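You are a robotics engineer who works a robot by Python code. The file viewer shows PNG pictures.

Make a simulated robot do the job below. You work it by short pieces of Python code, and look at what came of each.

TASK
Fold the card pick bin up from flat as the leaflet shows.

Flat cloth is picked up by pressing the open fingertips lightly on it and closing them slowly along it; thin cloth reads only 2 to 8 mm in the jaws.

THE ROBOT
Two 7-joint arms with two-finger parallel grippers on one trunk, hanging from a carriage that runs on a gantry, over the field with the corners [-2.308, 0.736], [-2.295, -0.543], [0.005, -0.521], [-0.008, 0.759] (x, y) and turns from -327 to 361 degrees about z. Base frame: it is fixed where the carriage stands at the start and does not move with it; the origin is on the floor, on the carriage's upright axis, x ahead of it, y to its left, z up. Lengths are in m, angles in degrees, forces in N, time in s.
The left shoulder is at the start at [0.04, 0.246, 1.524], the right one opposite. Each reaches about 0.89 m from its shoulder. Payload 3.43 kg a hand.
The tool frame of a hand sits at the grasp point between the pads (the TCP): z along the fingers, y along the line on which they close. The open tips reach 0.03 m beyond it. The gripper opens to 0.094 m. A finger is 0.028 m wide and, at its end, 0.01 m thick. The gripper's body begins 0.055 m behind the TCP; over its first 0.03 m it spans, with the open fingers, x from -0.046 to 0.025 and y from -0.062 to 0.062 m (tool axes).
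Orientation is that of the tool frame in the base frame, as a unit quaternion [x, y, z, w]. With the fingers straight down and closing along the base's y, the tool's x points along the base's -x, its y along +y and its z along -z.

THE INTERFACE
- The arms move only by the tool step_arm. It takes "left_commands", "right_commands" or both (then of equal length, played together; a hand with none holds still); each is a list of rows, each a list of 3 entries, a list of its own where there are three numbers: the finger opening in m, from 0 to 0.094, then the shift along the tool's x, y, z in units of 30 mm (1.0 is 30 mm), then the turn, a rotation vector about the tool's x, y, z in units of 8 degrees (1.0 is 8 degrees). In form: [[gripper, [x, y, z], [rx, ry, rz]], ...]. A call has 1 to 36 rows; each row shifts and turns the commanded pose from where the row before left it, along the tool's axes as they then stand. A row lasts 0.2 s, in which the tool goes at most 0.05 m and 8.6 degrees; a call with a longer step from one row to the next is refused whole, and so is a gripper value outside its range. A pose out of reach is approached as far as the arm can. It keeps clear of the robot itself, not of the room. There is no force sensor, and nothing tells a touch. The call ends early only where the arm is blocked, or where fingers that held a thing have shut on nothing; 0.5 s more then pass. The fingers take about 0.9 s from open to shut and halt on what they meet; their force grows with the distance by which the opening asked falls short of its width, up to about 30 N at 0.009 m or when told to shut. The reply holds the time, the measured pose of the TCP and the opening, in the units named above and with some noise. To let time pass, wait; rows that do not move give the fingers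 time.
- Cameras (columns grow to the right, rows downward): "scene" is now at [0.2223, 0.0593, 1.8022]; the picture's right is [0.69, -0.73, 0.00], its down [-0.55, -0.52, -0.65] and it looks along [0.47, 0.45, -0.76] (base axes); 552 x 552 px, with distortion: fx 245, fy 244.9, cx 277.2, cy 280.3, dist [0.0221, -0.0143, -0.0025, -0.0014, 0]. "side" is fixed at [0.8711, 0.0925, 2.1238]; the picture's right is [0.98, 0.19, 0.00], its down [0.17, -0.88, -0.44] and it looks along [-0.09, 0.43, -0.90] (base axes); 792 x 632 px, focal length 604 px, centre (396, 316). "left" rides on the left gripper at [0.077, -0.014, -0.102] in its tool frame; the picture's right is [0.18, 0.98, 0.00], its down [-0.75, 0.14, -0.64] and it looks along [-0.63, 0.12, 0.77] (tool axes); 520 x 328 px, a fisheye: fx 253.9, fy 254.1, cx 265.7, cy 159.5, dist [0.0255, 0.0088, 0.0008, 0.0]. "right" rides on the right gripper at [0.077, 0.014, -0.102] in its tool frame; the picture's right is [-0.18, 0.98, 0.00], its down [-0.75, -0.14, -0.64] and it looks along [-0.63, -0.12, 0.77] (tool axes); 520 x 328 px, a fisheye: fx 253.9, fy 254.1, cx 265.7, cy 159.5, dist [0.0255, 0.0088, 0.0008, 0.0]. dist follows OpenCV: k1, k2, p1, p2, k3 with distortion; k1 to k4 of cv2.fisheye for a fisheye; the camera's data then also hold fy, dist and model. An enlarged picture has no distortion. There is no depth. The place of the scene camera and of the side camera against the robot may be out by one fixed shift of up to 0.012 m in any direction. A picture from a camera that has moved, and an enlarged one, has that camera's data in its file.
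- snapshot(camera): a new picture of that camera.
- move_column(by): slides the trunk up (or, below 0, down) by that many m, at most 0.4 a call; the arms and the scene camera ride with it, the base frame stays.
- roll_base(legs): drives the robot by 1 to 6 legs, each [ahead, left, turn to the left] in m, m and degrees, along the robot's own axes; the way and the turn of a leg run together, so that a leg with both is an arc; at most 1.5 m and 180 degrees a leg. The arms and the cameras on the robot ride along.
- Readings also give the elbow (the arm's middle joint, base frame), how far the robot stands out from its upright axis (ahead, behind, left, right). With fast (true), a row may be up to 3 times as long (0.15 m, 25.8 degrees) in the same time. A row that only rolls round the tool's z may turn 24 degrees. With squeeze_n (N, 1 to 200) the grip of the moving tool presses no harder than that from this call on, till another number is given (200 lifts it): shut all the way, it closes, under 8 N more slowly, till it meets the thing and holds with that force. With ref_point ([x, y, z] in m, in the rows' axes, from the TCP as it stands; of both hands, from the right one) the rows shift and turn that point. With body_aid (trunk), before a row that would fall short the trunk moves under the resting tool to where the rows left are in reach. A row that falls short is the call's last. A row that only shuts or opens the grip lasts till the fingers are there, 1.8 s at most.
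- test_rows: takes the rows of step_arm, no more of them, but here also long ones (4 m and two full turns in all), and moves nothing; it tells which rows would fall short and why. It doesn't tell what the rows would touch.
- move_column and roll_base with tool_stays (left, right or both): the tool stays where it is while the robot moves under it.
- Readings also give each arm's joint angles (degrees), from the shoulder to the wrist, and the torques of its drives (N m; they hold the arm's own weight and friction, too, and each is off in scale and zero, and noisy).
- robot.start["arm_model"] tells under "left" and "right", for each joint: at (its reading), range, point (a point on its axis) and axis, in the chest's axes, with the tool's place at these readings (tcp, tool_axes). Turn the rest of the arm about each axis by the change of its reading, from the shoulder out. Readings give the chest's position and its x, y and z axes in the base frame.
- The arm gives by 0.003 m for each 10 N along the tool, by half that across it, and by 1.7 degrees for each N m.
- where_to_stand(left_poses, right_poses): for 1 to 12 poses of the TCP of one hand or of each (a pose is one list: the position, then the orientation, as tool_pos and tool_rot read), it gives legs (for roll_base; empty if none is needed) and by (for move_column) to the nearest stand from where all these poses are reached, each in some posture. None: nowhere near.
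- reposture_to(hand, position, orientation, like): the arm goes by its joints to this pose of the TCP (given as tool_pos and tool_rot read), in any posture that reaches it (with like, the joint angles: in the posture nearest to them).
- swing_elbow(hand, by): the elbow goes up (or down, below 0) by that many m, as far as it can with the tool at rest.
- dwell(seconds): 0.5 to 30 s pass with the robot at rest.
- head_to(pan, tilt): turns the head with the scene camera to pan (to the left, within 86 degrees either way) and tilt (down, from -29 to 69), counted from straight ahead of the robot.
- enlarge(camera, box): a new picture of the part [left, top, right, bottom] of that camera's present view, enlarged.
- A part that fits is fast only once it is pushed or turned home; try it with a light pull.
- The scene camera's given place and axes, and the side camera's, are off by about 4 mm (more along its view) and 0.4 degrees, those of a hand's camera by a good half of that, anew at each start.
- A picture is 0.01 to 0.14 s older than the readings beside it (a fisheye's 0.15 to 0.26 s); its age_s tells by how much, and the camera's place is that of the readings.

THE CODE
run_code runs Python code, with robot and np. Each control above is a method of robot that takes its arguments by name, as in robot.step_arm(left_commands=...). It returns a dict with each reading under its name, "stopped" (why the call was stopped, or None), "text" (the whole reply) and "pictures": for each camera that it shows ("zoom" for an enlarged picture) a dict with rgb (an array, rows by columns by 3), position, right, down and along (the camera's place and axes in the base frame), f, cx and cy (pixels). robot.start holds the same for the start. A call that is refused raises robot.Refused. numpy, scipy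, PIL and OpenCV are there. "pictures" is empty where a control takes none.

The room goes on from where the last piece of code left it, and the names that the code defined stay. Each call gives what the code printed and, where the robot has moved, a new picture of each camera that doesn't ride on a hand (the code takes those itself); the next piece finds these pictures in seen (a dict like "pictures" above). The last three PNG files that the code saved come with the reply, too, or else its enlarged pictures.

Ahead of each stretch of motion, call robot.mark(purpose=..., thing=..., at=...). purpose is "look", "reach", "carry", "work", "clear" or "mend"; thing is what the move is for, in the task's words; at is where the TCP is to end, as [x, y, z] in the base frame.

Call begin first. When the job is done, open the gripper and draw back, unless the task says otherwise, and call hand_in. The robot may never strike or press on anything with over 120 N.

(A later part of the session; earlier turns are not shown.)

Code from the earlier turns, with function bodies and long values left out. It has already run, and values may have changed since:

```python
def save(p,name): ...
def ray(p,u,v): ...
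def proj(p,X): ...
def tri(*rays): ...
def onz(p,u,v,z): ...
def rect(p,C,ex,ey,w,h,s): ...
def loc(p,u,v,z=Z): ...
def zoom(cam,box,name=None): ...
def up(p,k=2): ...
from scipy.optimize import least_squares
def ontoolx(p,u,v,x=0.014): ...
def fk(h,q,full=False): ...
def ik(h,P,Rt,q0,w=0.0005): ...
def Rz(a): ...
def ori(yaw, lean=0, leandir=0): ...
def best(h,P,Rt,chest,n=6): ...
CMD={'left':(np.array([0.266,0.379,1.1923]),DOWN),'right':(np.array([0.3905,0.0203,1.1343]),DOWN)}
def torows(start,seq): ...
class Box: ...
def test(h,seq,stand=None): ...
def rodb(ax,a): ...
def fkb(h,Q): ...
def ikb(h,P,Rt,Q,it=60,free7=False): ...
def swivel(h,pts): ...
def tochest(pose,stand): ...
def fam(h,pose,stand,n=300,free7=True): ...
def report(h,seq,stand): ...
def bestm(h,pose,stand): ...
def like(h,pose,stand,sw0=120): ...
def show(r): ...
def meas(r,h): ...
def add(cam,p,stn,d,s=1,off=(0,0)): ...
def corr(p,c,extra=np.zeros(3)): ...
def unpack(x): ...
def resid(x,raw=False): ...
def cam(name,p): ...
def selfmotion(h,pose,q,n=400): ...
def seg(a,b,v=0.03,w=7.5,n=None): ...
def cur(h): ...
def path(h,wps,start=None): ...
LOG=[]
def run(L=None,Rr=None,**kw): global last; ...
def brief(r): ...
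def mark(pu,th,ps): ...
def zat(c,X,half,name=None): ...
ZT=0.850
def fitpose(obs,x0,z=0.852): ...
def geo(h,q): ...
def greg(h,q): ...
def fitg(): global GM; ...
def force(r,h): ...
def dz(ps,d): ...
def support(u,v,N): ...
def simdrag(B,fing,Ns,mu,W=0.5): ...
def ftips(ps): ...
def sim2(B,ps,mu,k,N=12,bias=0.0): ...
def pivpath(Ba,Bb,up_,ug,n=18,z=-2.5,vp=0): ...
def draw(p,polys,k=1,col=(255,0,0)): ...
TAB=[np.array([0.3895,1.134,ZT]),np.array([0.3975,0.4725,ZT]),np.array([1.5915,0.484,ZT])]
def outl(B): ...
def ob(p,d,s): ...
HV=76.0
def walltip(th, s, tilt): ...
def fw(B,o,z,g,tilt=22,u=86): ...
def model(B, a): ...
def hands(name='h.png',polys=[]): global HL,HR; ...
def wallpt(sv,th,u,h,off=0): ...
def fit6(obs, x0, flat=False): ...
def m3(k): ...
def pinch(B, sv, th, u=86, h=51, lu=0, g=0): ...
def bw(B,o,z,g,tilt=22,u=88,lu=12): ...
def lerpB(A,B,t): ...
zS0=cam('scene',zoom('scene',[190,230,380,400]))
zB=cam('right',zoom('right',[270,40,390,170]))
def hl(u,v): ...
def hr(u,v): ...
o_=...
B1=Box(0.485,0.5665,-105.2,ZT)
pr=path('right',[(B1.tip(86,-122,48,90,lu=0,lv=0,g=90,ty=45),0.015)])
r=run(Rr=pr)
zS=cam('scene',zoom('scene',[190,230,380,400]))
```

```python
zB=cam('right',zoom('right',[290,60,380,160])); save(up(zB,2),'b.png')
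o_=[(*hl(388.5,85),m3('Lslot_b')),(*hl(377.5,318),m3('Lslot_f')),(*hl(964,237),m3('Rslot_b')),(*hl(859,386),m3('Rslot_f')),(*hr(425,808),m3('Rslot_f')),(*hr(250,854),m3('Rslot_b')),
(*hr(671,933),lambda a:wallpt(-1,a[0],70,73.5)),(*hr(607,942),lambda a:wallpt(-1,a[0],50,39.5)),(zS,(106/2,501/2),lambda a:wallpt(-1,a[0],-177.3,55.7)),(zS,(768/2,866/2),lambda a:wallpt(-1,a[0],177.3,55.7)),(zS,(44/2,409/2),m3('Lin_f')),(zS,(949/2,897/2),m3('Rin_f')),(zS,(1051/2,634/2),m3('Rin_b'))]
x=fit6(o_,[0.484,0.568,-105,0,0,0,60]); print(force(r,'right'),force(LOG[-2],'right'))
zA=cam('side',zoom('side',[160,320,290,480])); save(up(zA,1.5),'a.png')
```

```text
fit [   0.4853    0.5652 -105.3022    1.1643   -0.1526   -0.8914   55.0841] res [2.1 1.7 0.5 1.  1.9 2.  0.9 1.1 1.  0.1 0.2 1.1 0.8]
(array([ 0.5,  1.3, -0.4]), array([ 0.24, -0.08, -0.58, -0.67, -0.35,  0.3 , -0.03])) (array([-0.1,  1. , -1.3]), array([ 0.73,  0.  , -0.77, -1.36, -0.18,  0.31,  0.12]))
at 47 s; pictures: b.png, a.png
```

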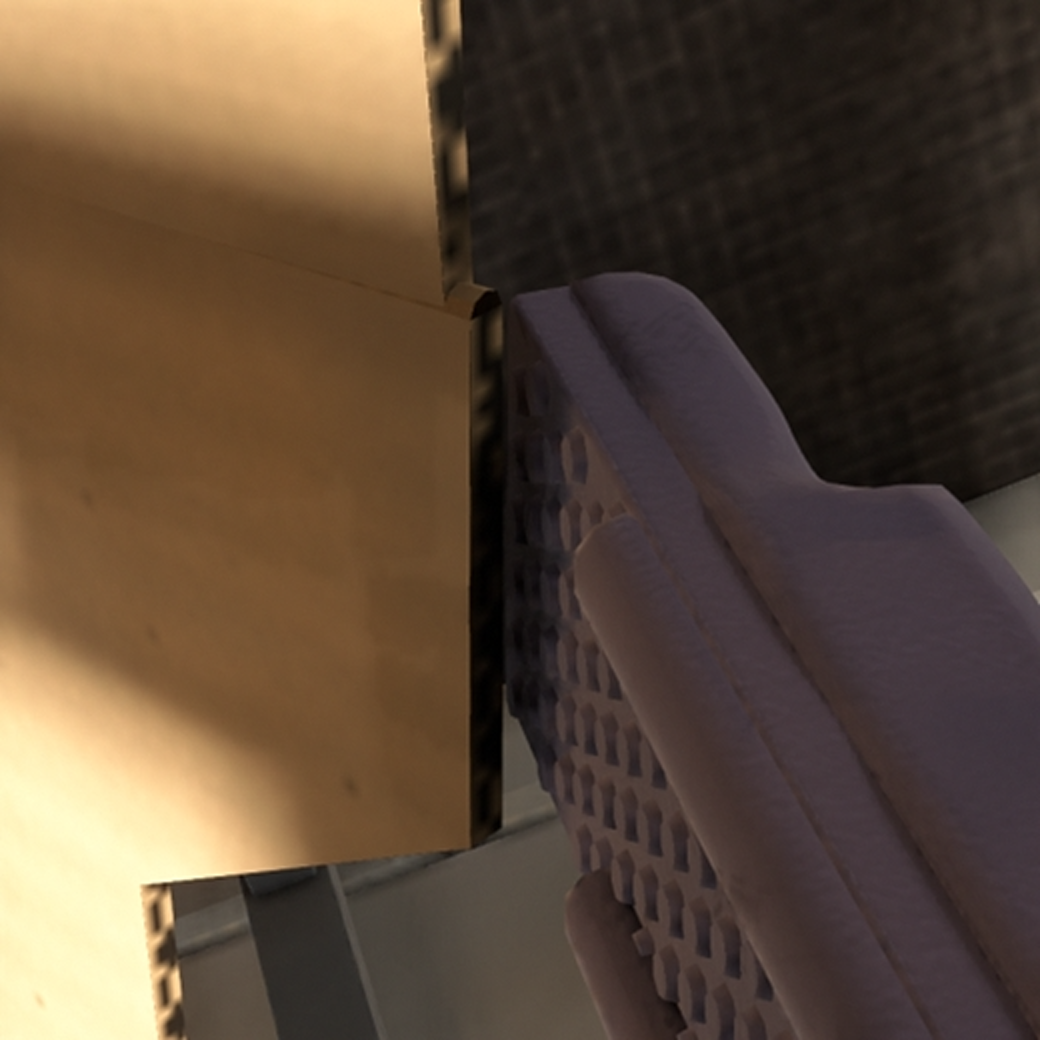

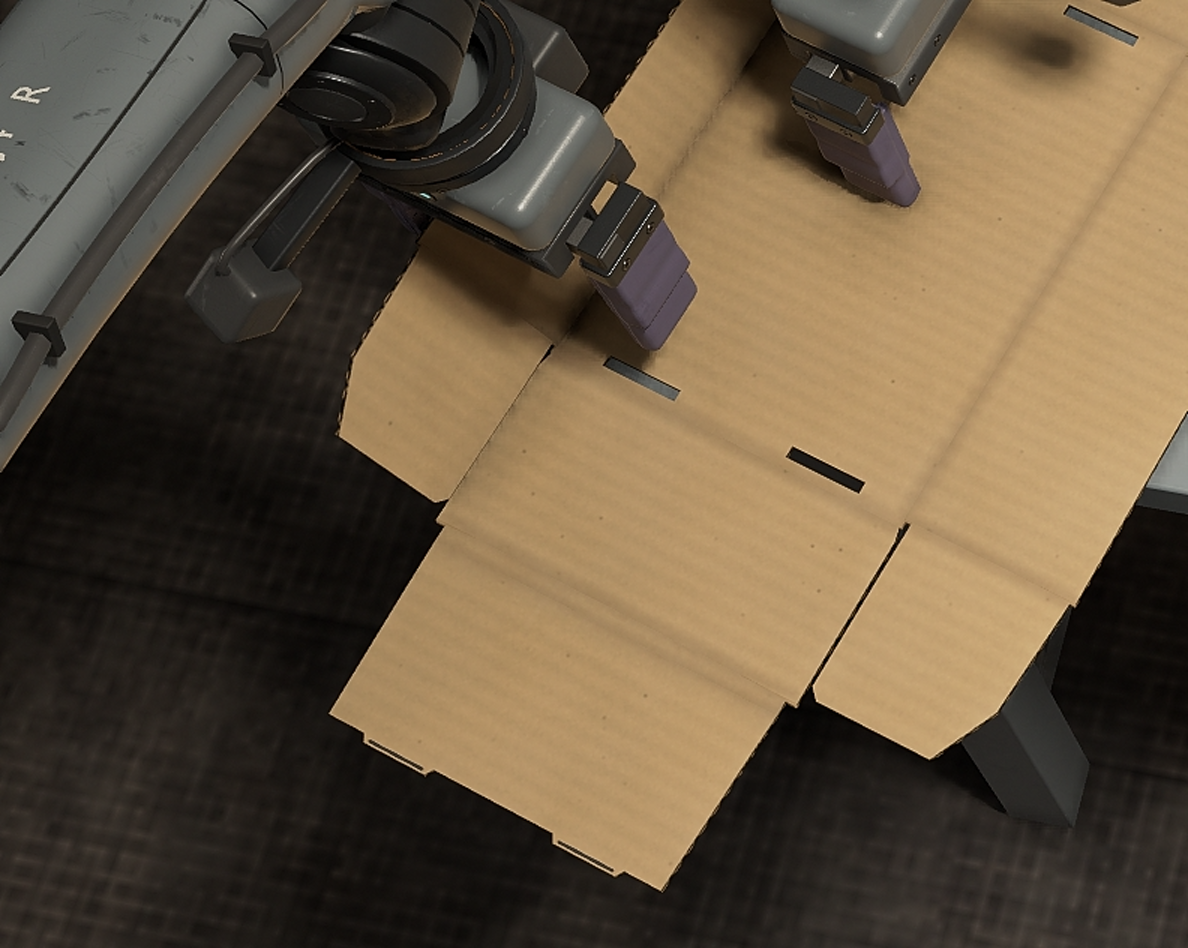

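```python
zB0=cam('right',zoom('right',[270,40,390,170])); P,Q=meas(r,'right')
def tray(p,uv):
    o,d=ray(p,*uv); return Q.inv().apply(o-P)*1000,Q.inv().apply(d)
for p_,a_,b_,tipuv,g in ((zB0,(478,789),(470,392),(475,420),80.3),(zB,(502,828),(500,298),(515,297),90.5)):
    o,d1=tray(p_,np.array(a_)/2); _,d2=tray(p_,np.array(b_)/2); _,d3=tray(p_,np.array(tipuv)/2)
    print('pad corner',o+d3*(29.5-o[2])/d3[2],'half gap',g/2)
    for zz in (14,17,20,23): print(zz,o+d1*(zz-o[2])/d1[2],o+d2*(zz-o[2])/d2[2])
```

```text
pad corner [12.9172 41.8795 29.5   ] half gap 40.15
14 [-11.6452  38.6849  14.    ] [22.2319 38.5008 14.    ]
17 [-13.8417  39.274   17.    ] [20.8909 39.0853 17.    ]
20 [-16.0382  39.8631  20.    ] [19.5499 39.6697 20.    ]
23 [-18.2347  40.4521  23.    ] [18.2089 40.2542 23.    ]
pad corner [12.8575 46.0158 29.5   ] half gap 45.25
14 [-14.0671  41.933   14.    ] [20.1556 41.7081 14.    ]
17 [-16.3247  42.6042  17.    ] [18.7621 42.3735 17.    ]
20 [-18.5824  43.2753  20.    ] [17.3687 43.039  20.    ]
23 [-20.8401  43.9464  23.    ] [15.9753 43.7044 23.    ]
at 47 s; pictures: 132_zoom.png
```

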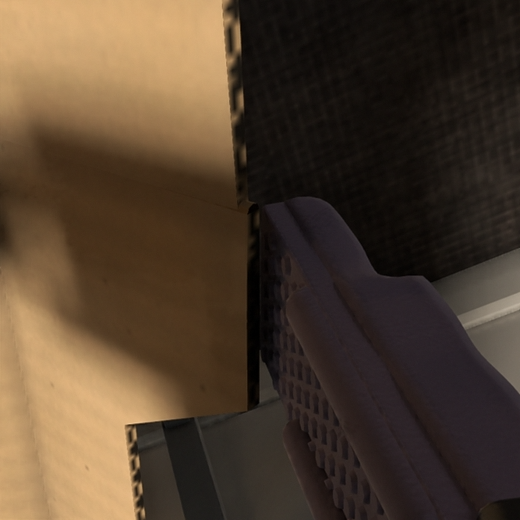

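```python
def facept(th,h,off=-1.7): 
    p_=wallpt(1,th,0,h,off); return p_[1],p_[2]
def fw2(B,o,z,g=90,tilt=0,u=86,lu=4): return B.tip(u,-o,z,90,lu=lu,lv=-tilt,g=g,ty=g/2)
B1=Box(0.4852,0.5658,-105.3,ZT)
wp=[(fw2(B1,108,53),0.02),(fw2(B1,93,57),0.02)]+[(fw2(B1,*facept(th,58)),0.02) for th in (90,103,115,126,135,141,144)]
pr=path('right',wp); pr+=[pr[-1]]*2
pr2=path('right',[(fw2(B1,*facept(th,60)),0.025) for th in (130,112,92)]+[(fw2(B1,106,58),0.02)],pr[-1])
print(test('right',pr+pr2)['text'])
mark('work','front wall',pr[-1]); r=run(Rr=pr); print(force(r,'right'))
zS0=cam('scene',zoom('scene',[190,230,380,400])); hands('h0.png',model(B1,{'F':143})[:3]); HL0,HR0=HL,HR
r=run(Rr=pr2); print(force(r,'right'))
hands(polys=model(B1,{'F':88})[:3])
zS=cam('scene',zoom('scene',[190,230,380,400])); save(np.hstack([draw(zS0,model(B1,{'F':143})[:3],1.5),draw(zS,model(B1,{'F':88})[:3],1.5)]),'a.png')
```

```text
every row is in reach
t 48.8 chest [-0.0084, 0.4891, 1.2924]
left [0.5    0.6217 0.8822] err mm [ 1.  -2.3  6.7] deg [-0.  -0.1  0.4] g 0.0938 
   q [91.1, 18.8, -119.0, 84.5, -61.5, 3.7, -39.9] tq [14.87, 2.0, 4.08, -1.46, 0.25, -0.24, -0.39] elb [0.3509, 0.8328, 1.2824]
right [0.4739 0.4763 0.9197] err mm [-2.4 -0.6  2.8] deg [-0.1  1.2 -0. ] g 0.0912 
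   q [93.0, 11.5, -114.2, 87.8, -62.8, 4.6, 93.7] tq [21.48, 1.36, 5.53, -3.96, 0.21, -1.44, -0.11] elb [0.3776, 0.2152, 1.2996]
(array([-6.5,  1.7,  8.2]), array([-0.87,  1.15, -2.9 , -3.13, -0.23, -1.41, -0.1 ]))
t 50.6 chest [-0.007, 0.4887, 1.2898]
left [0.5    0.6217 0.8822] err mm [ 1.  -2.3  6.7] deg [-0.  -0.   0.4] g 0.0938 
   q [91.3, 18.9, -118.9, 84.7, -61.7, 3.8, -39.8] tq [15.11, 2.21, 4.35, -1.3, 0.55, -0.4, -0.37] elb [0.3506, 0.8249, 1.2821]
right [0.4015 0.4967 0.9383] err mm [-1.6 -0.2  0.4] deg [-0.3  0.  -0.1] g 0.0902 
   q [94.7, 11.5, -111.2, 102.9, -65.6, -1.1, 107.3] tq [20.41, 1.11, 8.58, -1.18, 0.18, 0.15, -0.01] elb [0.3755, 0.2139, 1.3064]
(array([ 0.3,  0.9, -0.8]), array([-0.15,  0.73, -0.05, -0.86, -0.24,  0.27, -0.01]))
at 51 s; pictures: scene, side, h0.png, h.png, a.png
```

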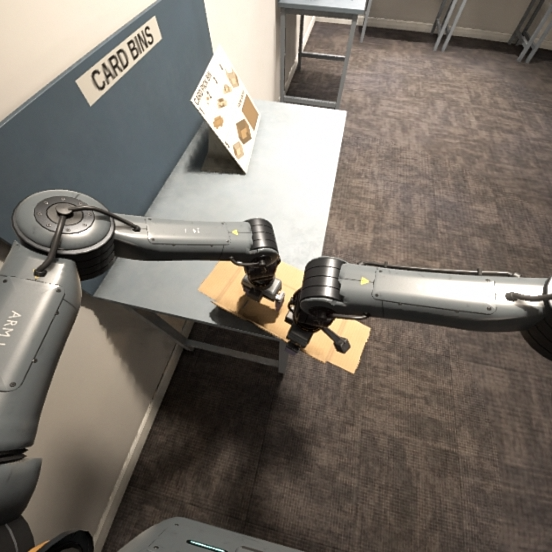

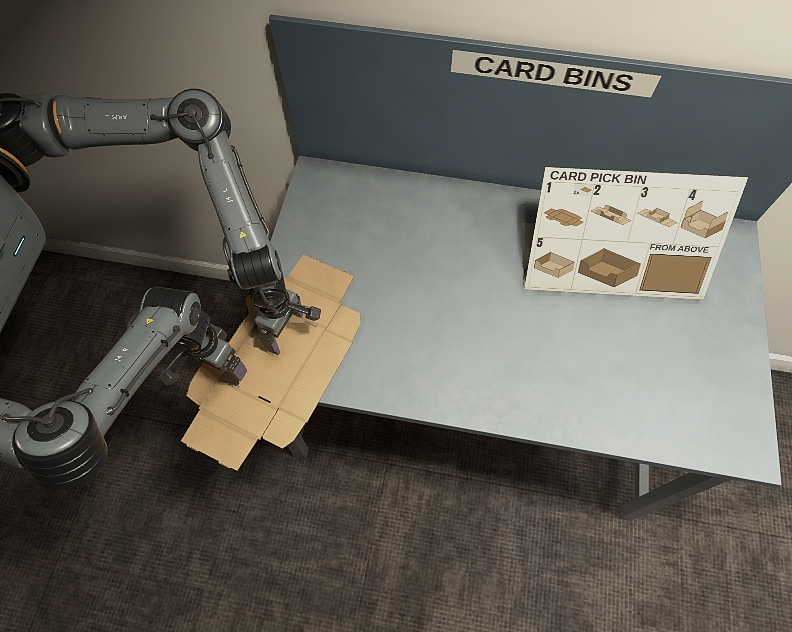

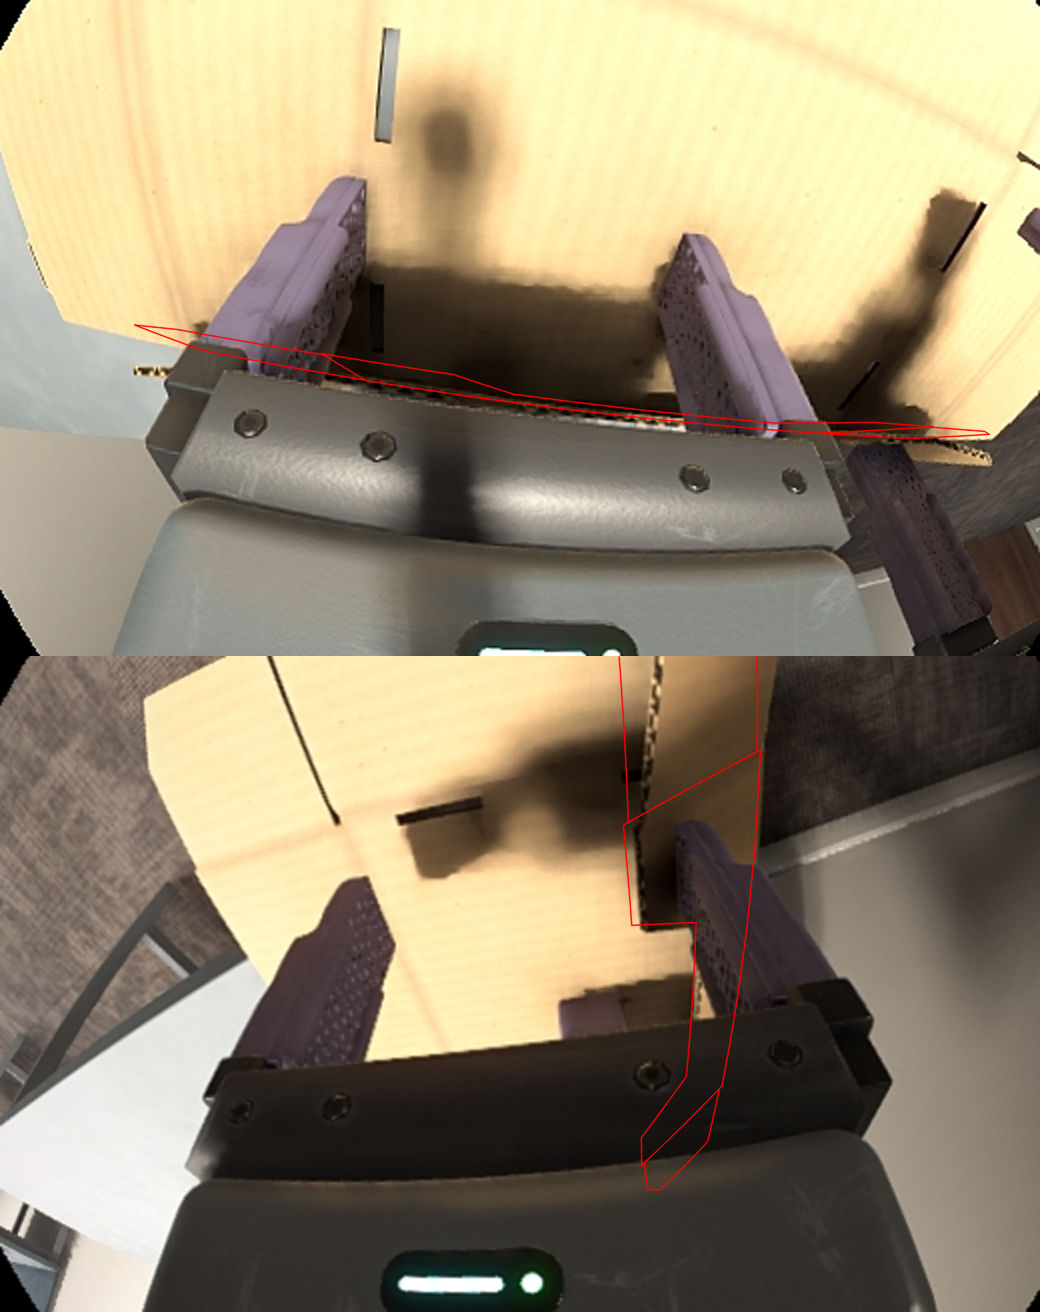

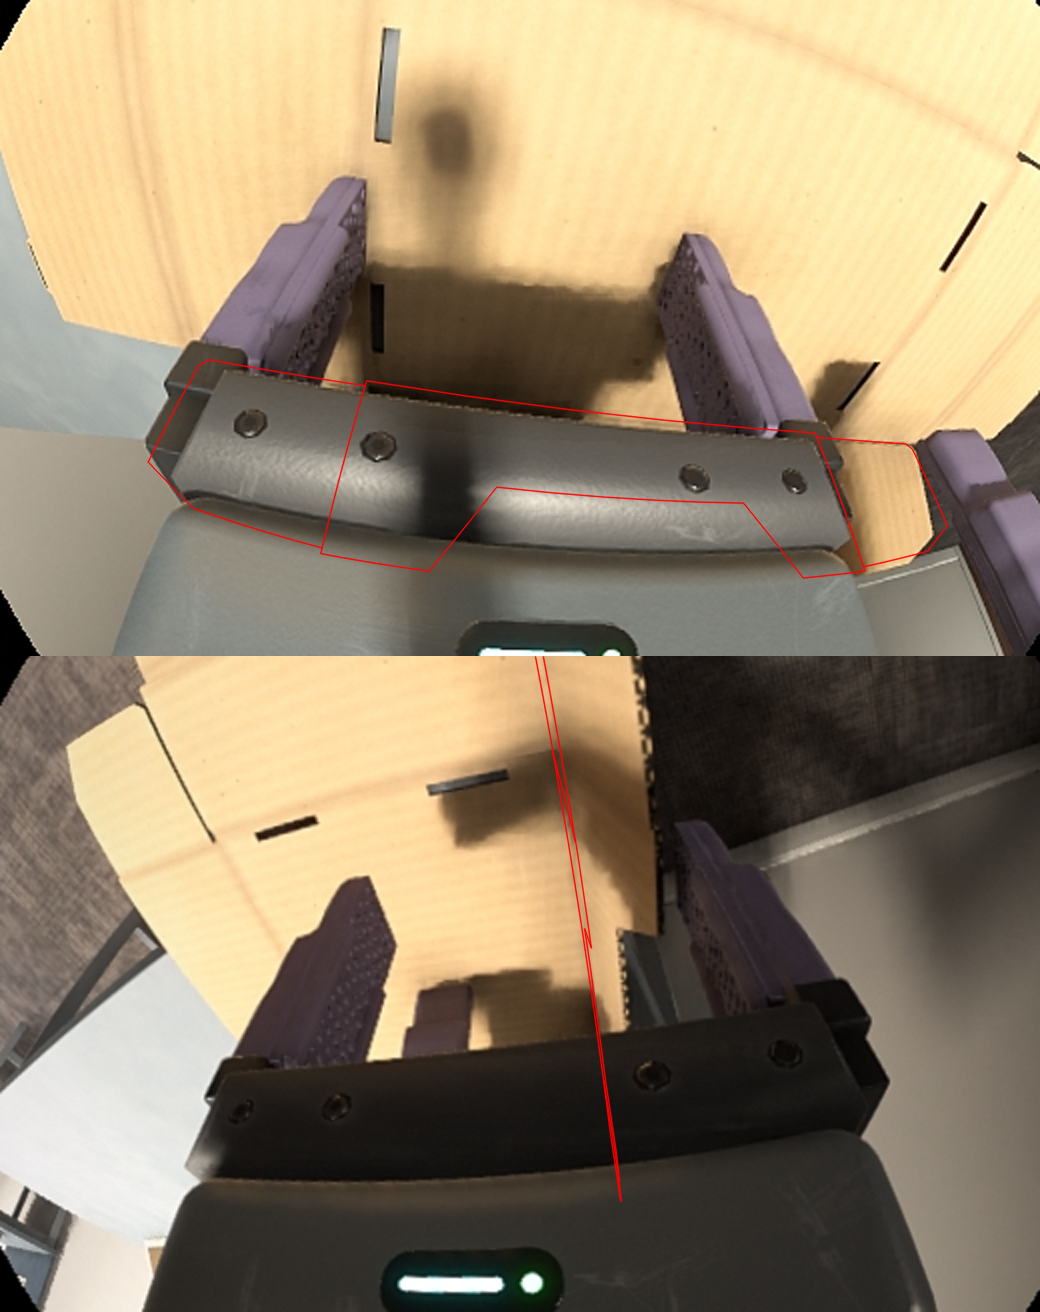

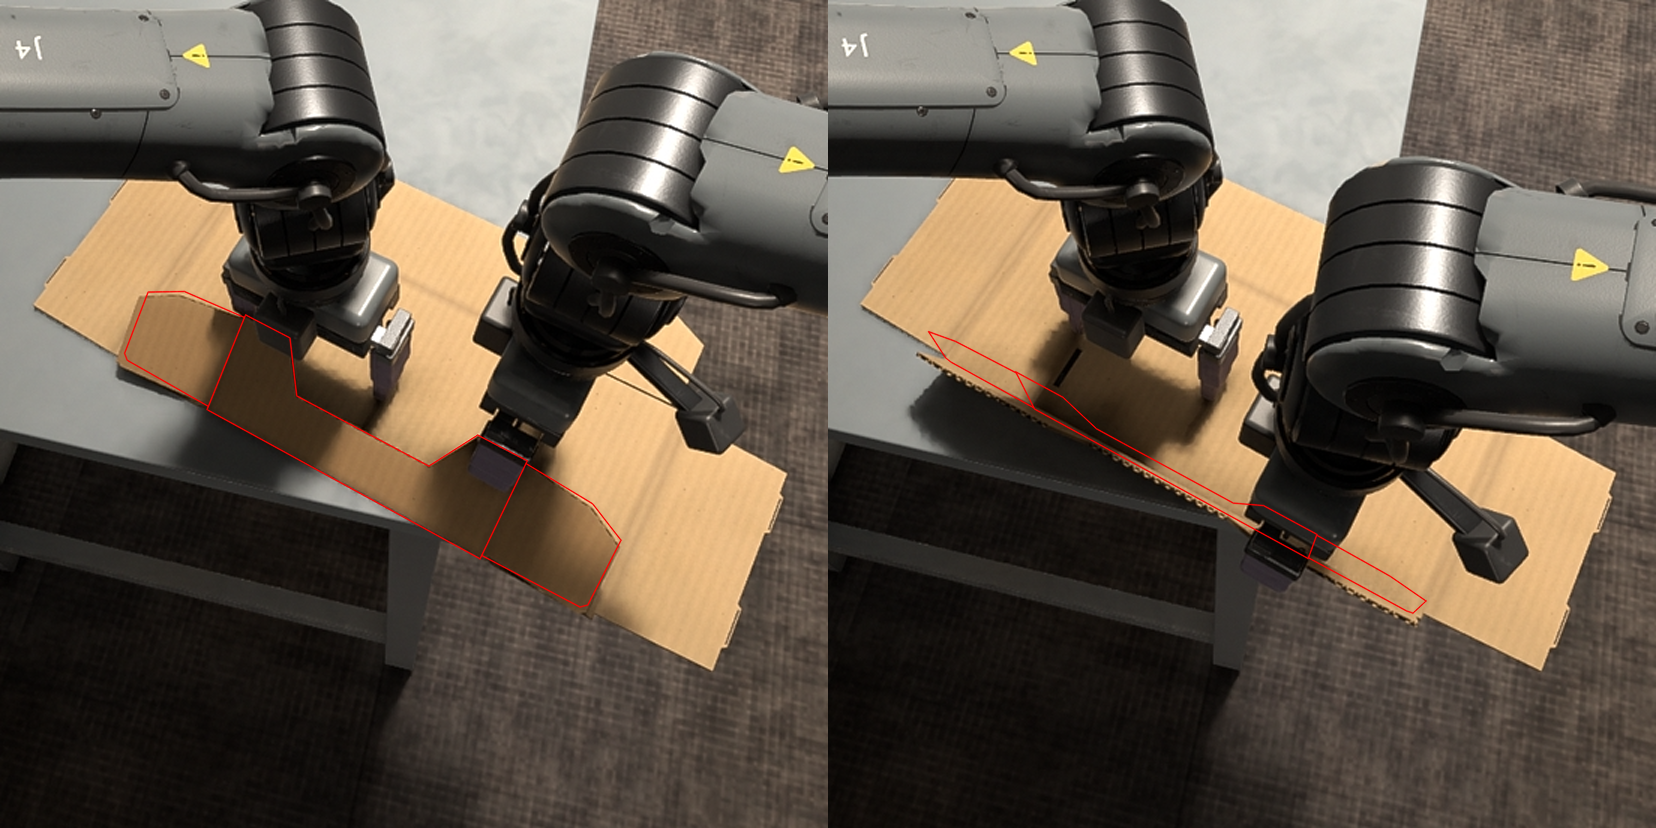

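```python
def fita(obs,x0,B):
    def f(a): return np.concatenate([np.cross(B.p(*fn(a))-ray(p,*uv)[0],ray(p,*uv)[1])*1000 for p,uv,fn in obs])
    s=least_squares(f,x0); print('angles',s.x,'res',np.round(np.linalg.norm(s.fun.reshape(-1,3),axis=1),1)); return s.x
W=lambda u,h:(lambda a:wallpt(-1,a[0],u,h))
base_=[(*hl(388.5,85),m3('Lslot_b')),(*hl(377.5,318),m3('Lslot_f')),(*hl(964,237),m3('Rslot_b')),(*hl(859,386),m3('Rslot_f'))]
x=fit6(base_+[(*hr(468,783),m3('Rslot_f')),(*hr(287,828),m3('Rslot_b')),(*hr(660,935),W(70,73.5)),(*hr(620,930),W(50,39.5)),(zS,((917-828)/1.5,354/1.5),W(-177.3,55.7)),(*hl(933,540),W(177.3,55.7))],[0.484,0.568,-105,0,0,0,70])
x=fit6([(HL0,uv,k) for _,uv,k in base_]+[(HR0,(439/2,(811-656)/2),m3('Rslot_b')),(HR0,(645/2,(930-656)/2),W(70,73.5)),(HR0,(638/2,(828-656)/2),W(105.3,73.5)),(HL0,(134/2,371/2),W(-177.3,55.7)),(HL0,(991/2,460/2),W(177.3,55.7))],[0.484,0.568,-105,0,0,0,130])
```

```text
fit [   0.4845    0.5653 -105.0279    0.8697   -0.7942   -0.9068   71.4236] res [1.6 0.9 2.1 2.1 3.3 3.2 1.  2.8 1.1 2.2]
fit [   0.4853    0.5631 -105.0131    3.0368   -0.5078    0.481   134.8025] res [1.2 1.9 0.3 0.5 3.2 3.6 2.9 3.5 4.8]
at 51 s; pictures: none, as the robot has not moved
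```

```python
B1=Box(0.485,0.5652,-105.1,ZT)
print([B1.inv(onz(HR,*uv,0.853)) for uv in ((123/2,(879-656)/2),(66/2,(747-656)/2))])
zA=cam('side',zoom('side',[160,320,290,480])); print([B1.inv(onz(zA,u/1.5,v/1.5,0.853)) for u,v in ((1075,607),(932,759))])
G=70
wp=[(B1.tip(88,-100,92,90,lu=6,lv=2,g=80,ty=40),0.02),(bw(B1,90,88,G,12),0.035),(bw(B1,150,45,G,20),0.03),(bw(B1,160,8,G),0.02),(bw(B1,155,-17,G),0.015),(bw(B1,145,-18,G),0.012)]
for th,s_ in [(0,14),(8,14),(16,14),(25,15),(34,17),(43,18),(54,18),(66,17)]: wp.append((bw(B1,*walltip(th,s_,22),G),0.02))
for th,tl in [(80,18),(93,14),(105,10),(117,6),(128,3)]: wp.append((bw(B1,*facept(th,58),G,tl,u=88-(th-66)*0.15,lu=10),0.02))
pr=path('right',wp); print(len(pr),test('right',pr)['text'])
mark('work','back wall',pr[-1]); r=run(Rr=pr); print(force(r,'right'))
hands(polys=model(B1,{'F':71,'B':125})[3:6])
```

```text
[array([101.9619, 146.1561,   3.    ]), array([174.7191, 132.3725,   3.    ])]
[array([106.2767, 148.5978,   3.    ]), array([177.0465, 130.4662,   3.    ])]
27 every row is in reach
t 56.4 chest [-0.0066, 0.4878, 1.2919]
left [0.4998 0.6215 0.8822] err mm [ 0.8 -2.5  6.7] deg [-0.  -0.  -0.2] g 0.0938 
   q [91.3, 18.8, -119.1, 84.7, -61.5, 3.8, -40.4] tq [15.37, 1.95, 4.32, -2.2, 0.67, -0.65, -0.06] elb [0.3535, 0.8294, 1.2822]
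right [0.4742 0.4798 0.9325] err mm [ 3.1 -2.1  2.9] deg [-0.2 -0.4  0. ] g 0.0694 
   q [90.0, 17.5, -107.6, 91.5, -62.6, 2.0, 90.8] tq [20.17, -0.46, 7.79, 0.31, 0.68, 0.78, -0.04] elb [0.3731, 0.1788, 1.2809]
(array([ 2.4, -1.6,  3. ]), array([-1.94, -0.46, -1.07,  0.49,  0.2 ,  0.8 , -0.02]))
at 56 s; pictures: scene, side, h.png
```

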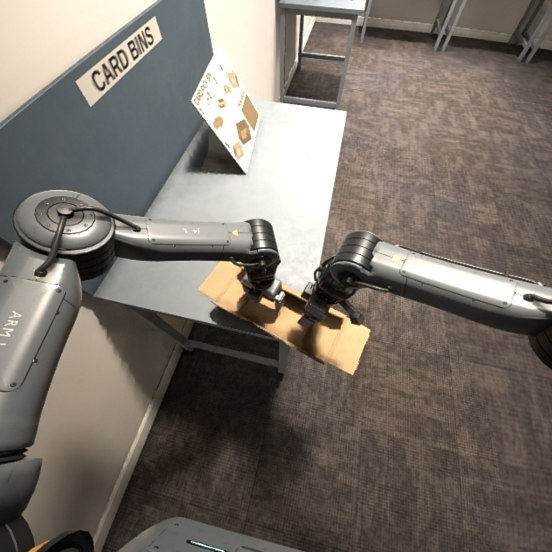

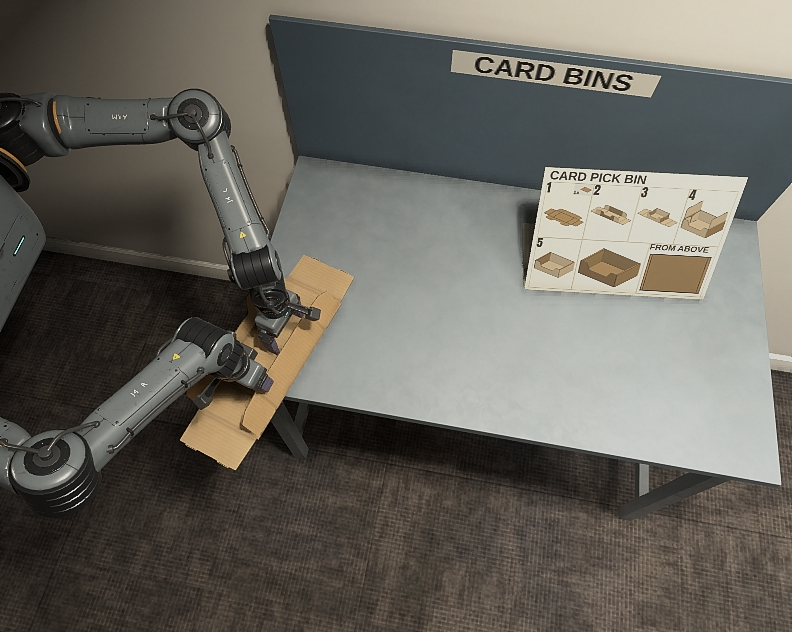

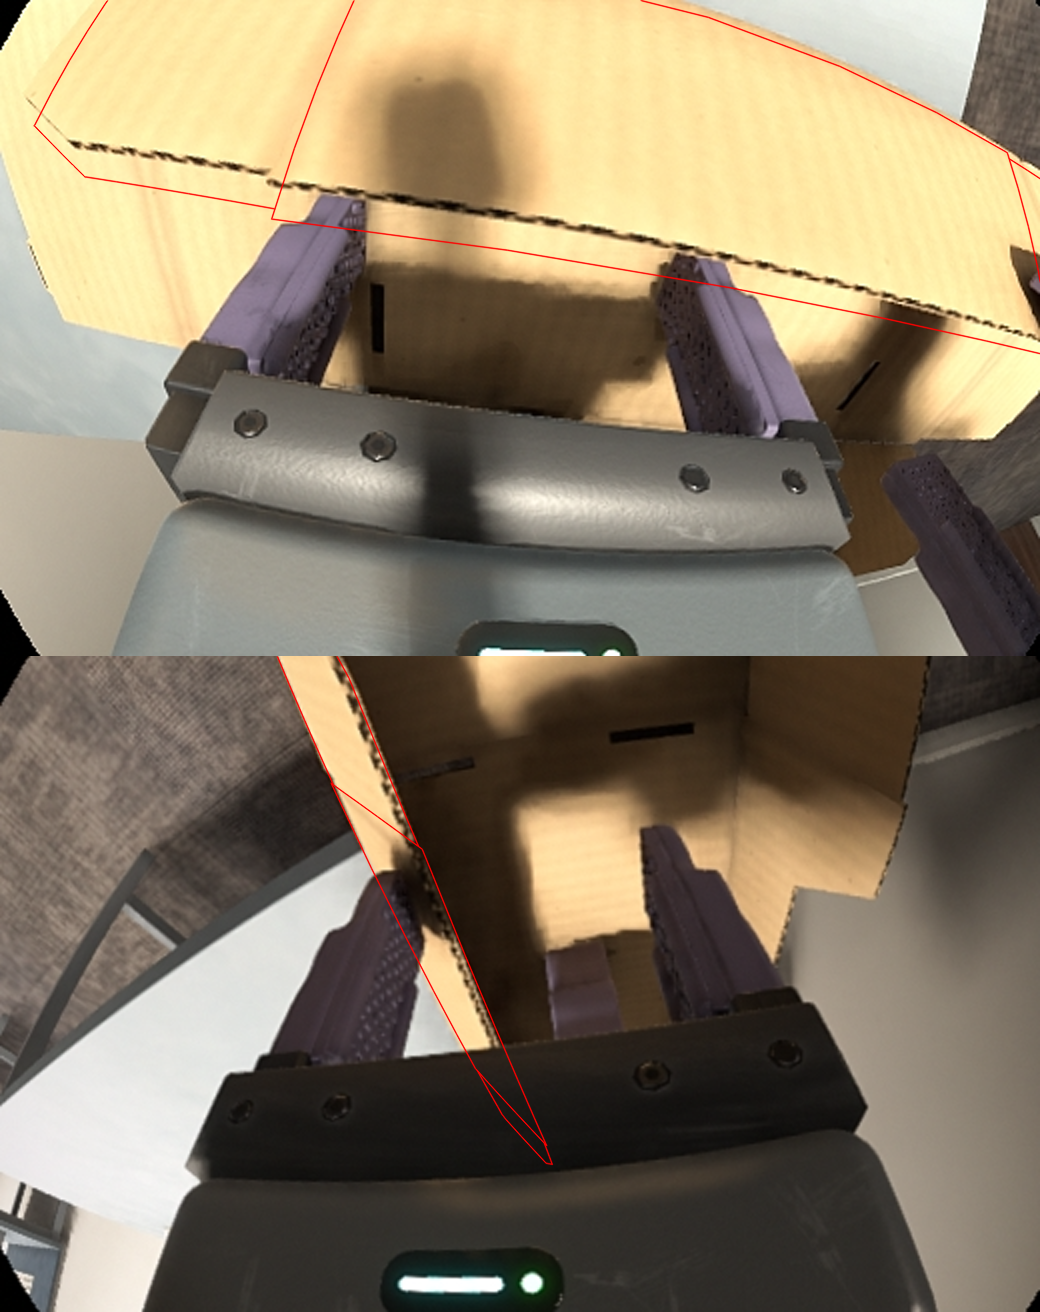

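```python
Wb=lambda u,h:(lambda a:wallpt(1,a[0],u,h))
fita([(*hl(268,181),Wb(-105.3,73.5)),(*hl(72,143),Wb(-152.3,68.2))],[120],B1)
pr=path('right',[(bw(B1,*facept(th,59),G,0,u=77,lu=8),0.02) for th in (136,142,145)])
r=run(Rr=pr); print(force(r,'right'))
hands(polys=model(B1,{'F':71,'B':135})[3:6])
```

```text
angles [117.3879] res [2.8 2.8]
t 57.5 chest [-0.0079, 0.4899, 1.2916]
left [0.4999 0.6215 0.8822] err mm [ 0.9 -2.5  6.7] deg [ 0.1  0.1 -0.2] g 0.0938 
   q [91.3, 18.8, -119.1, 84.7, -61.6, 3.9, -40.3] tq [16.34, 1.49, 4.39, -3.01, 0.81, -0.86, -0.01] elb [0.3535, 0.8294, 1.2822]
right [0.4606 0.487  0.9203] err mm [ 2.9 -1.5  3.9] deg [-0.2 -0.8 -0.1] g 0.0705 
   q [89.3, 15.3, -108.5, 93.5, -63.4, -3.2, 94.5] tq [16.53, -1.08, 6.16, 1.93, 0.36, 1.39, 0.11] elb [0.3746, 0.191, 1.2777]
(array([ 5.3, -1.6,  7.5]), array([-5.17, -1.04, -2.65,  1.95, -0.11,  1.41,  0.1 ]))
at 58 s; pictures: scene, side, h.png
```

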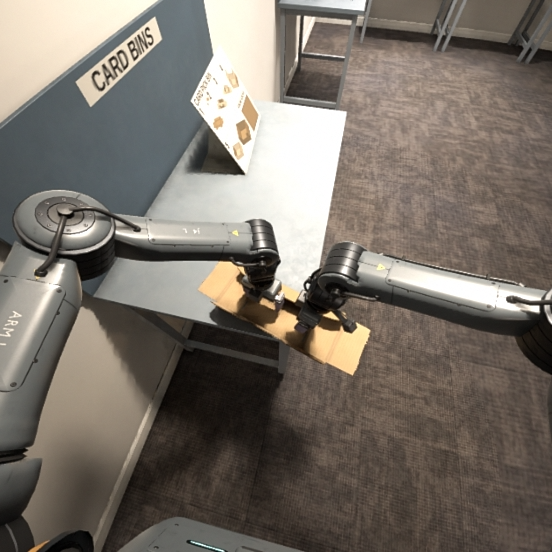

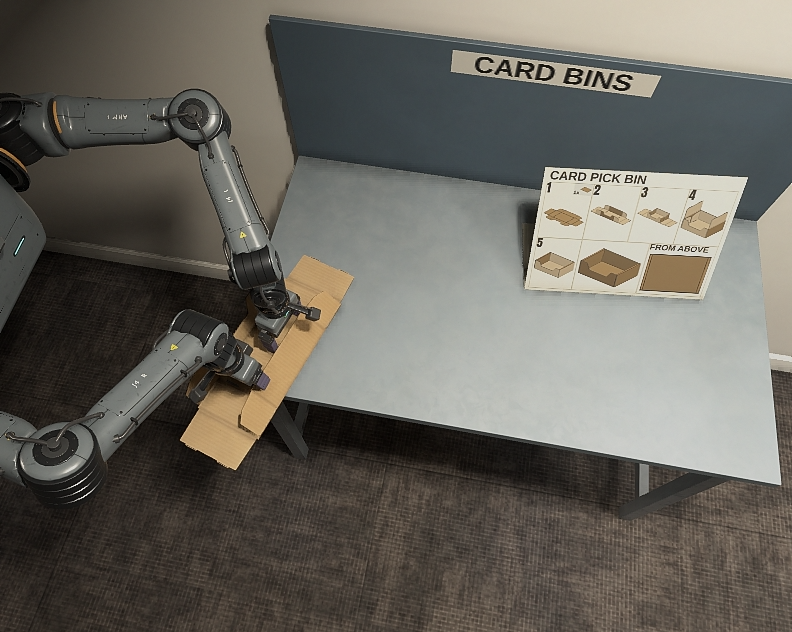

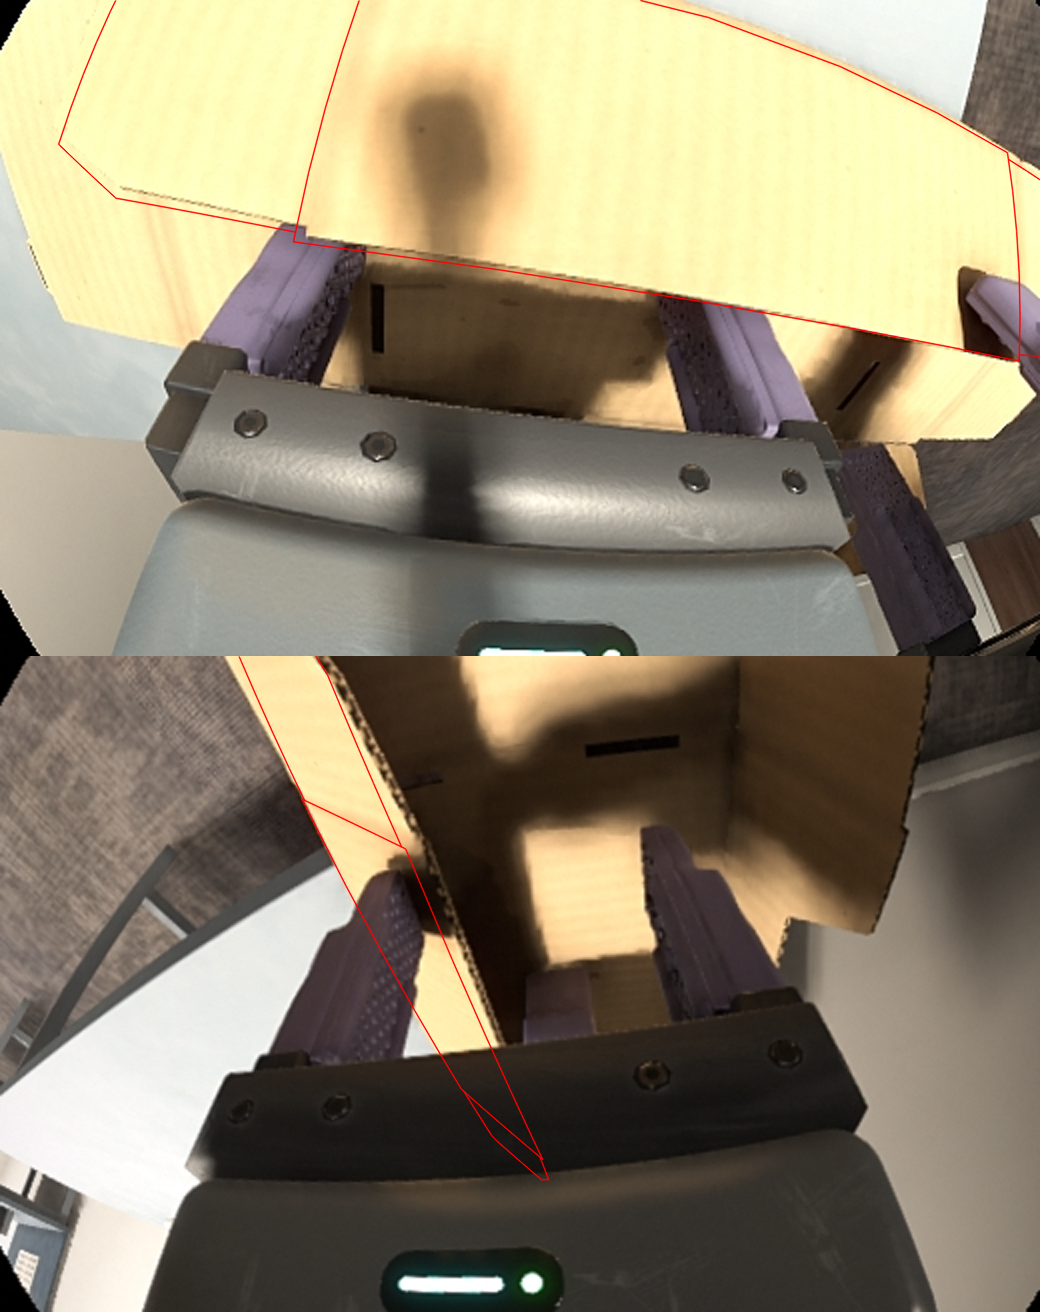

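```python
def earframe(su,sv,th,e):
    t=np.radians(th); e=np.radians(e); d=np.array([0,sv*np.cos(t),np.sin(t)]); n=np.array([0,-sv*np.sin(t),np.cos(t)]); eu=np.array([su,0,0.])
    return np.array([su*105,sv*HV,1.5]),eu*np.cos(e)+n*np.sin(e),d,-eu*np.sin(e)+n*np.cos(e)
def earpose(B,su,sv,e,yaw,lu,lv=0,th=None,l=50,z=42,gap=0):
    if th is None: th=np.interp(e,[0,30,60,90,135],[72,77,76,72,66])
    o,de,d,ne=earframe(su,sv,th,e); q=B.o(yaw,lu,lv); ql=B.R.inv()*q
    Vv=ql.apply([[x,y,zz] for x in(-13.5,13.5) for y in(-9.5,9.5) for zz in(0,-26)]); off=(Vv@ne).max()+1.5+gap
    c=o+de*l-ne*off; c=c+d*(z-c[2])/d[2]
    return B.tip(*c,yaw,lu,lv)
def earpath(B,su,sv,yaw,lu,lv=0,emax=136):
    return [(earpose(B,su,sv,e,yaw,lu,lv),0.025) for e in (0,20,40,60,80,98,113,126,emax)]
def flap(al,ph,r_,off=1.5):
    a=np.radians(al); b=np.radians(al+ph/2); c=np.radians(al+ph); D=lambda t:np.array([np.cos(t),np.sin(t)])
    return np.array([107.5,1.5])+74.4*D(a)+6*D(b)+r_*D(c)+off*D(c-np.pi/2)
def sidepose(B,su,pt,tau,g,v=0,lv=0,back=0):
    # inner finger's tip point, 'back' mm from its pad face, at (outward, height)=pt ; yaw 180: tool y = +u
    return B.tip(su*pt[0],v,pt[1],180,lu=su*tau,lv=lv,g=g,ty=-su*(g/2+back))
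def sidewps(B,su,v0,lv=0,G=60,tau=34):
    up_=np.array([np.sin(np.radians(tau)),np.cos(np.radians(tau))]); wp=[]
    wp+=[(sidepose(B,su,(274,6),tau,G,v0,lv,9),0.03),(sidepose(B,su,(268,-15),tau,G,v0,lv,9),0.015),(sidepose(B,su,(253,-18),tau,G,v0,lv,9),0.015)]
    for al,ph,s_ in [(0,0,16),(4,4,16),(9,8,17),(15,14,18),(22,20,20),(30,26,22)]: wp.append((sidepose(B,su,flap(al,ph,71.2)-up_*s_,tau,G,v0,lv,9),0.025))
    for al,ph,r_,f,bk in [(40,29,49,.8,9),(51,32,48,.55,9),(62,35,47,.3,8),(73,38,46,.1,8),(83,41,45,0,7),(90,45,45,0,5)]: wp.append((sidepose(B,su,flap(al,ph,r_),tau,G,v0*f,lv*f,bk),0.03))
    return wp
B2=Box(0.512,0.60,-72,ZT)
def rough(wp,k=3): return [w[0] for w in wp[::k]]+[wp[-1][0]]
for B2 in (Box(0.512,0.60,-72,ZT),Box(0.50,0.595,-75,ZT)):
    Rs=[pinch(B1,1,80,u=80),pinch(B2,1,85,u=80)]+rough(earpath(B2,1,1,90,12),4)+rough(earpath(B2,1,-1,90,12),4)+[B2.tip(55,0,0,90,lu=3,g=70),B2.tip(55,0,100,90,lu=10,g=70)]+rough(sidewps(B2,1,0,-10),4)+[sidepose(B2,1,(55,80),20,55),sidepose(B2,1,(100,20),0,9)]
    print(len(Rs),test('right',Rs)['text'])
    Ls=[B2.tip(-80,0,0,180,g=94),B2.tip(-80,0,90,180,g=94)]+rough(earpath(B2,-1,1,180,-12),4)+rough(earpath(B2,-1,-1,180,-12),4)+rough(sidewps(B2,-1,-66),4)+[sidepose(B2,-1,(55,80),20,55),sidepose(B2,-1,(100,20),0,9)]
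    print(len(Ls),test('left',Ls)['text'])
print([np.round(B2.inv(w[0][0]+w[0][1].apply([0,0,.03]))) for w in earpath(B2,1,1,90,12)])
```

```text
19 right hand would fall short: row 2, 3 (row 2: the arm would meet the other arm; short by 0.039 m and 12.0 degrees; another posture of the arm reaches the last pose; with body_aid the robot looks for a place from which the rows are in reach)
17 every row is in reach
19 right hand would fall short: row 2 (row 2: the arm would meet the other arm; short by 0.022 m and 8.0 degrees; another posture of the arm reaches the last pose; with body_aid the robot looks for a place from which the rows are in reach)
17 every row is in reach
[array([155., 109.,  42.]), array([159.,  88.,  42.]), array([155.,  67.,  42.]), array([145.,  51.,  42.]), array([130.,  40.,  42.]), array([114.,  35.,  42.]), array([101.,  35.,  42.]), array([89., 39., 42.]), array([80., 43., 42.])]
at 58 s; pictures: scene, side
```

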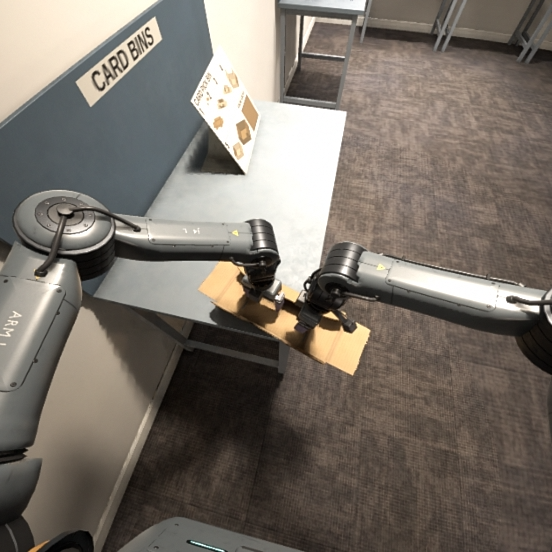

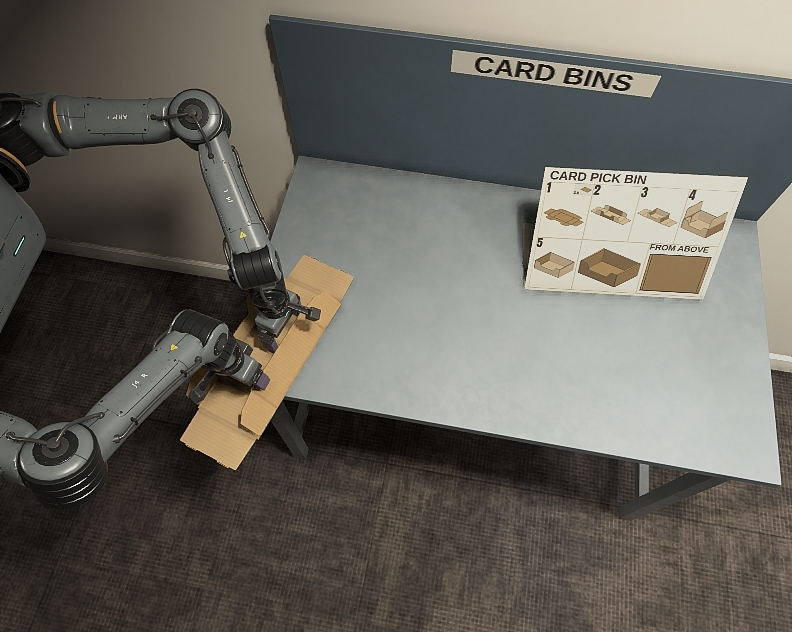

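```python
B2=Box(0.508,0.598,-73.5,ZT)
wp=[(bw(B1,*facept(th,h),g,tl,u=80,lu=lu),0.025) for th,h,g,tl,lu in ((130,58,52,0,6),(114,56,34,1,4),(98,53,18,3,2),(86,51,10,5,0))]+[(pinch(B1,1,85,u=80,g=4),0.02)]
pr=path('right',wp)+[pinch(B1,1,85,u=80,g=0)]
mark('reach','back wall',pr[-1]); r=run(Rr=pr); print(force(r,'right'))
N=9; ts=np.arange(1,N+1)/N; ts=0.5*ts+0.5*(3*ts**2-2*ts**3)
pr=[cur('right')]+[dz(pinch(lerpB(B1,B2,t),1,85,u=80),3*min(1,5*t,5*(1-t))+0.7*t) for t in ts]
pl=[dz(cur('left'),20)]+[lerpB(B1,B2,t).tip(-58-22*t,0,16,180,g=94) for t in ts]+[B2.tip(-80,0,z,180,g=94) for z in (8,1,-4)]
tt=robot.test_rows(left_commands=torows(CMD['left'],pl),right_commands=torows(CMD['right'],pr+[pr[-1]]*3))['text']; print(tt)
if 0.001<r['right_gripper_width']<0.005 and 'every' in tt:
    mark('carry','card pick bin',pr[-1]); r=run(L=pl,Rr=pr); print(force(r,'left'),force(r,'right'))
hands(polys=model(B2,{'F':71,'B':85}))
zS=cam('scene',zoom('scene',[170,220,360,400])); save(draw(zS,model(B2,{'F':71,'B':85})+[TAB],2),'a.png')
```

```text
t 60.9 chest [-0.0079, 0.4886, 1.2907]
left [0.5009 0.6218 0.8835] err mm [ 1.9 -2.2  8. ] deg [-0.  -0.  -0.2] g 0.0938 
   q [91.3, 18.9, -119.1, 84.6, -61.6, 3.8, -40.3] tq [15.14, 1.91, 4.56, -1.42, 0.54, -0.17, -0.11] elb [0.3535, 0.8294, 1.2822]
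right [0.545  0.4656 0.9327] err mm [ 0.6 -0.7  0.5] deg [-0.   0.5 -0.3] g 0.0019 
   q [91.8, 4.0, -113.6, 62.9, -70.9, 17.4, 77.5] tq [25.44, -1.36, 8.02, -2.55, 0.82, 0.04, 0.01] elb [0.379, 0.2598, 1.2864]
(array([-1.1, -1.3, -1.2]), array([ 0.99, -1.54,  0.68, -0.72,  0.43, -0.02,  0.05]))
right hand would fall short: row 8, 9, 10 (row 8: joint 2, 3 at its end (1 is at the shoulder); short by 0.006 m and 2.0 degrees; another posture of the arm reaches the last pose; with body_aid the robot looks for a place from which the rows are in reach)
at 61 s; pictures: scene, side, h.png, a.png
```

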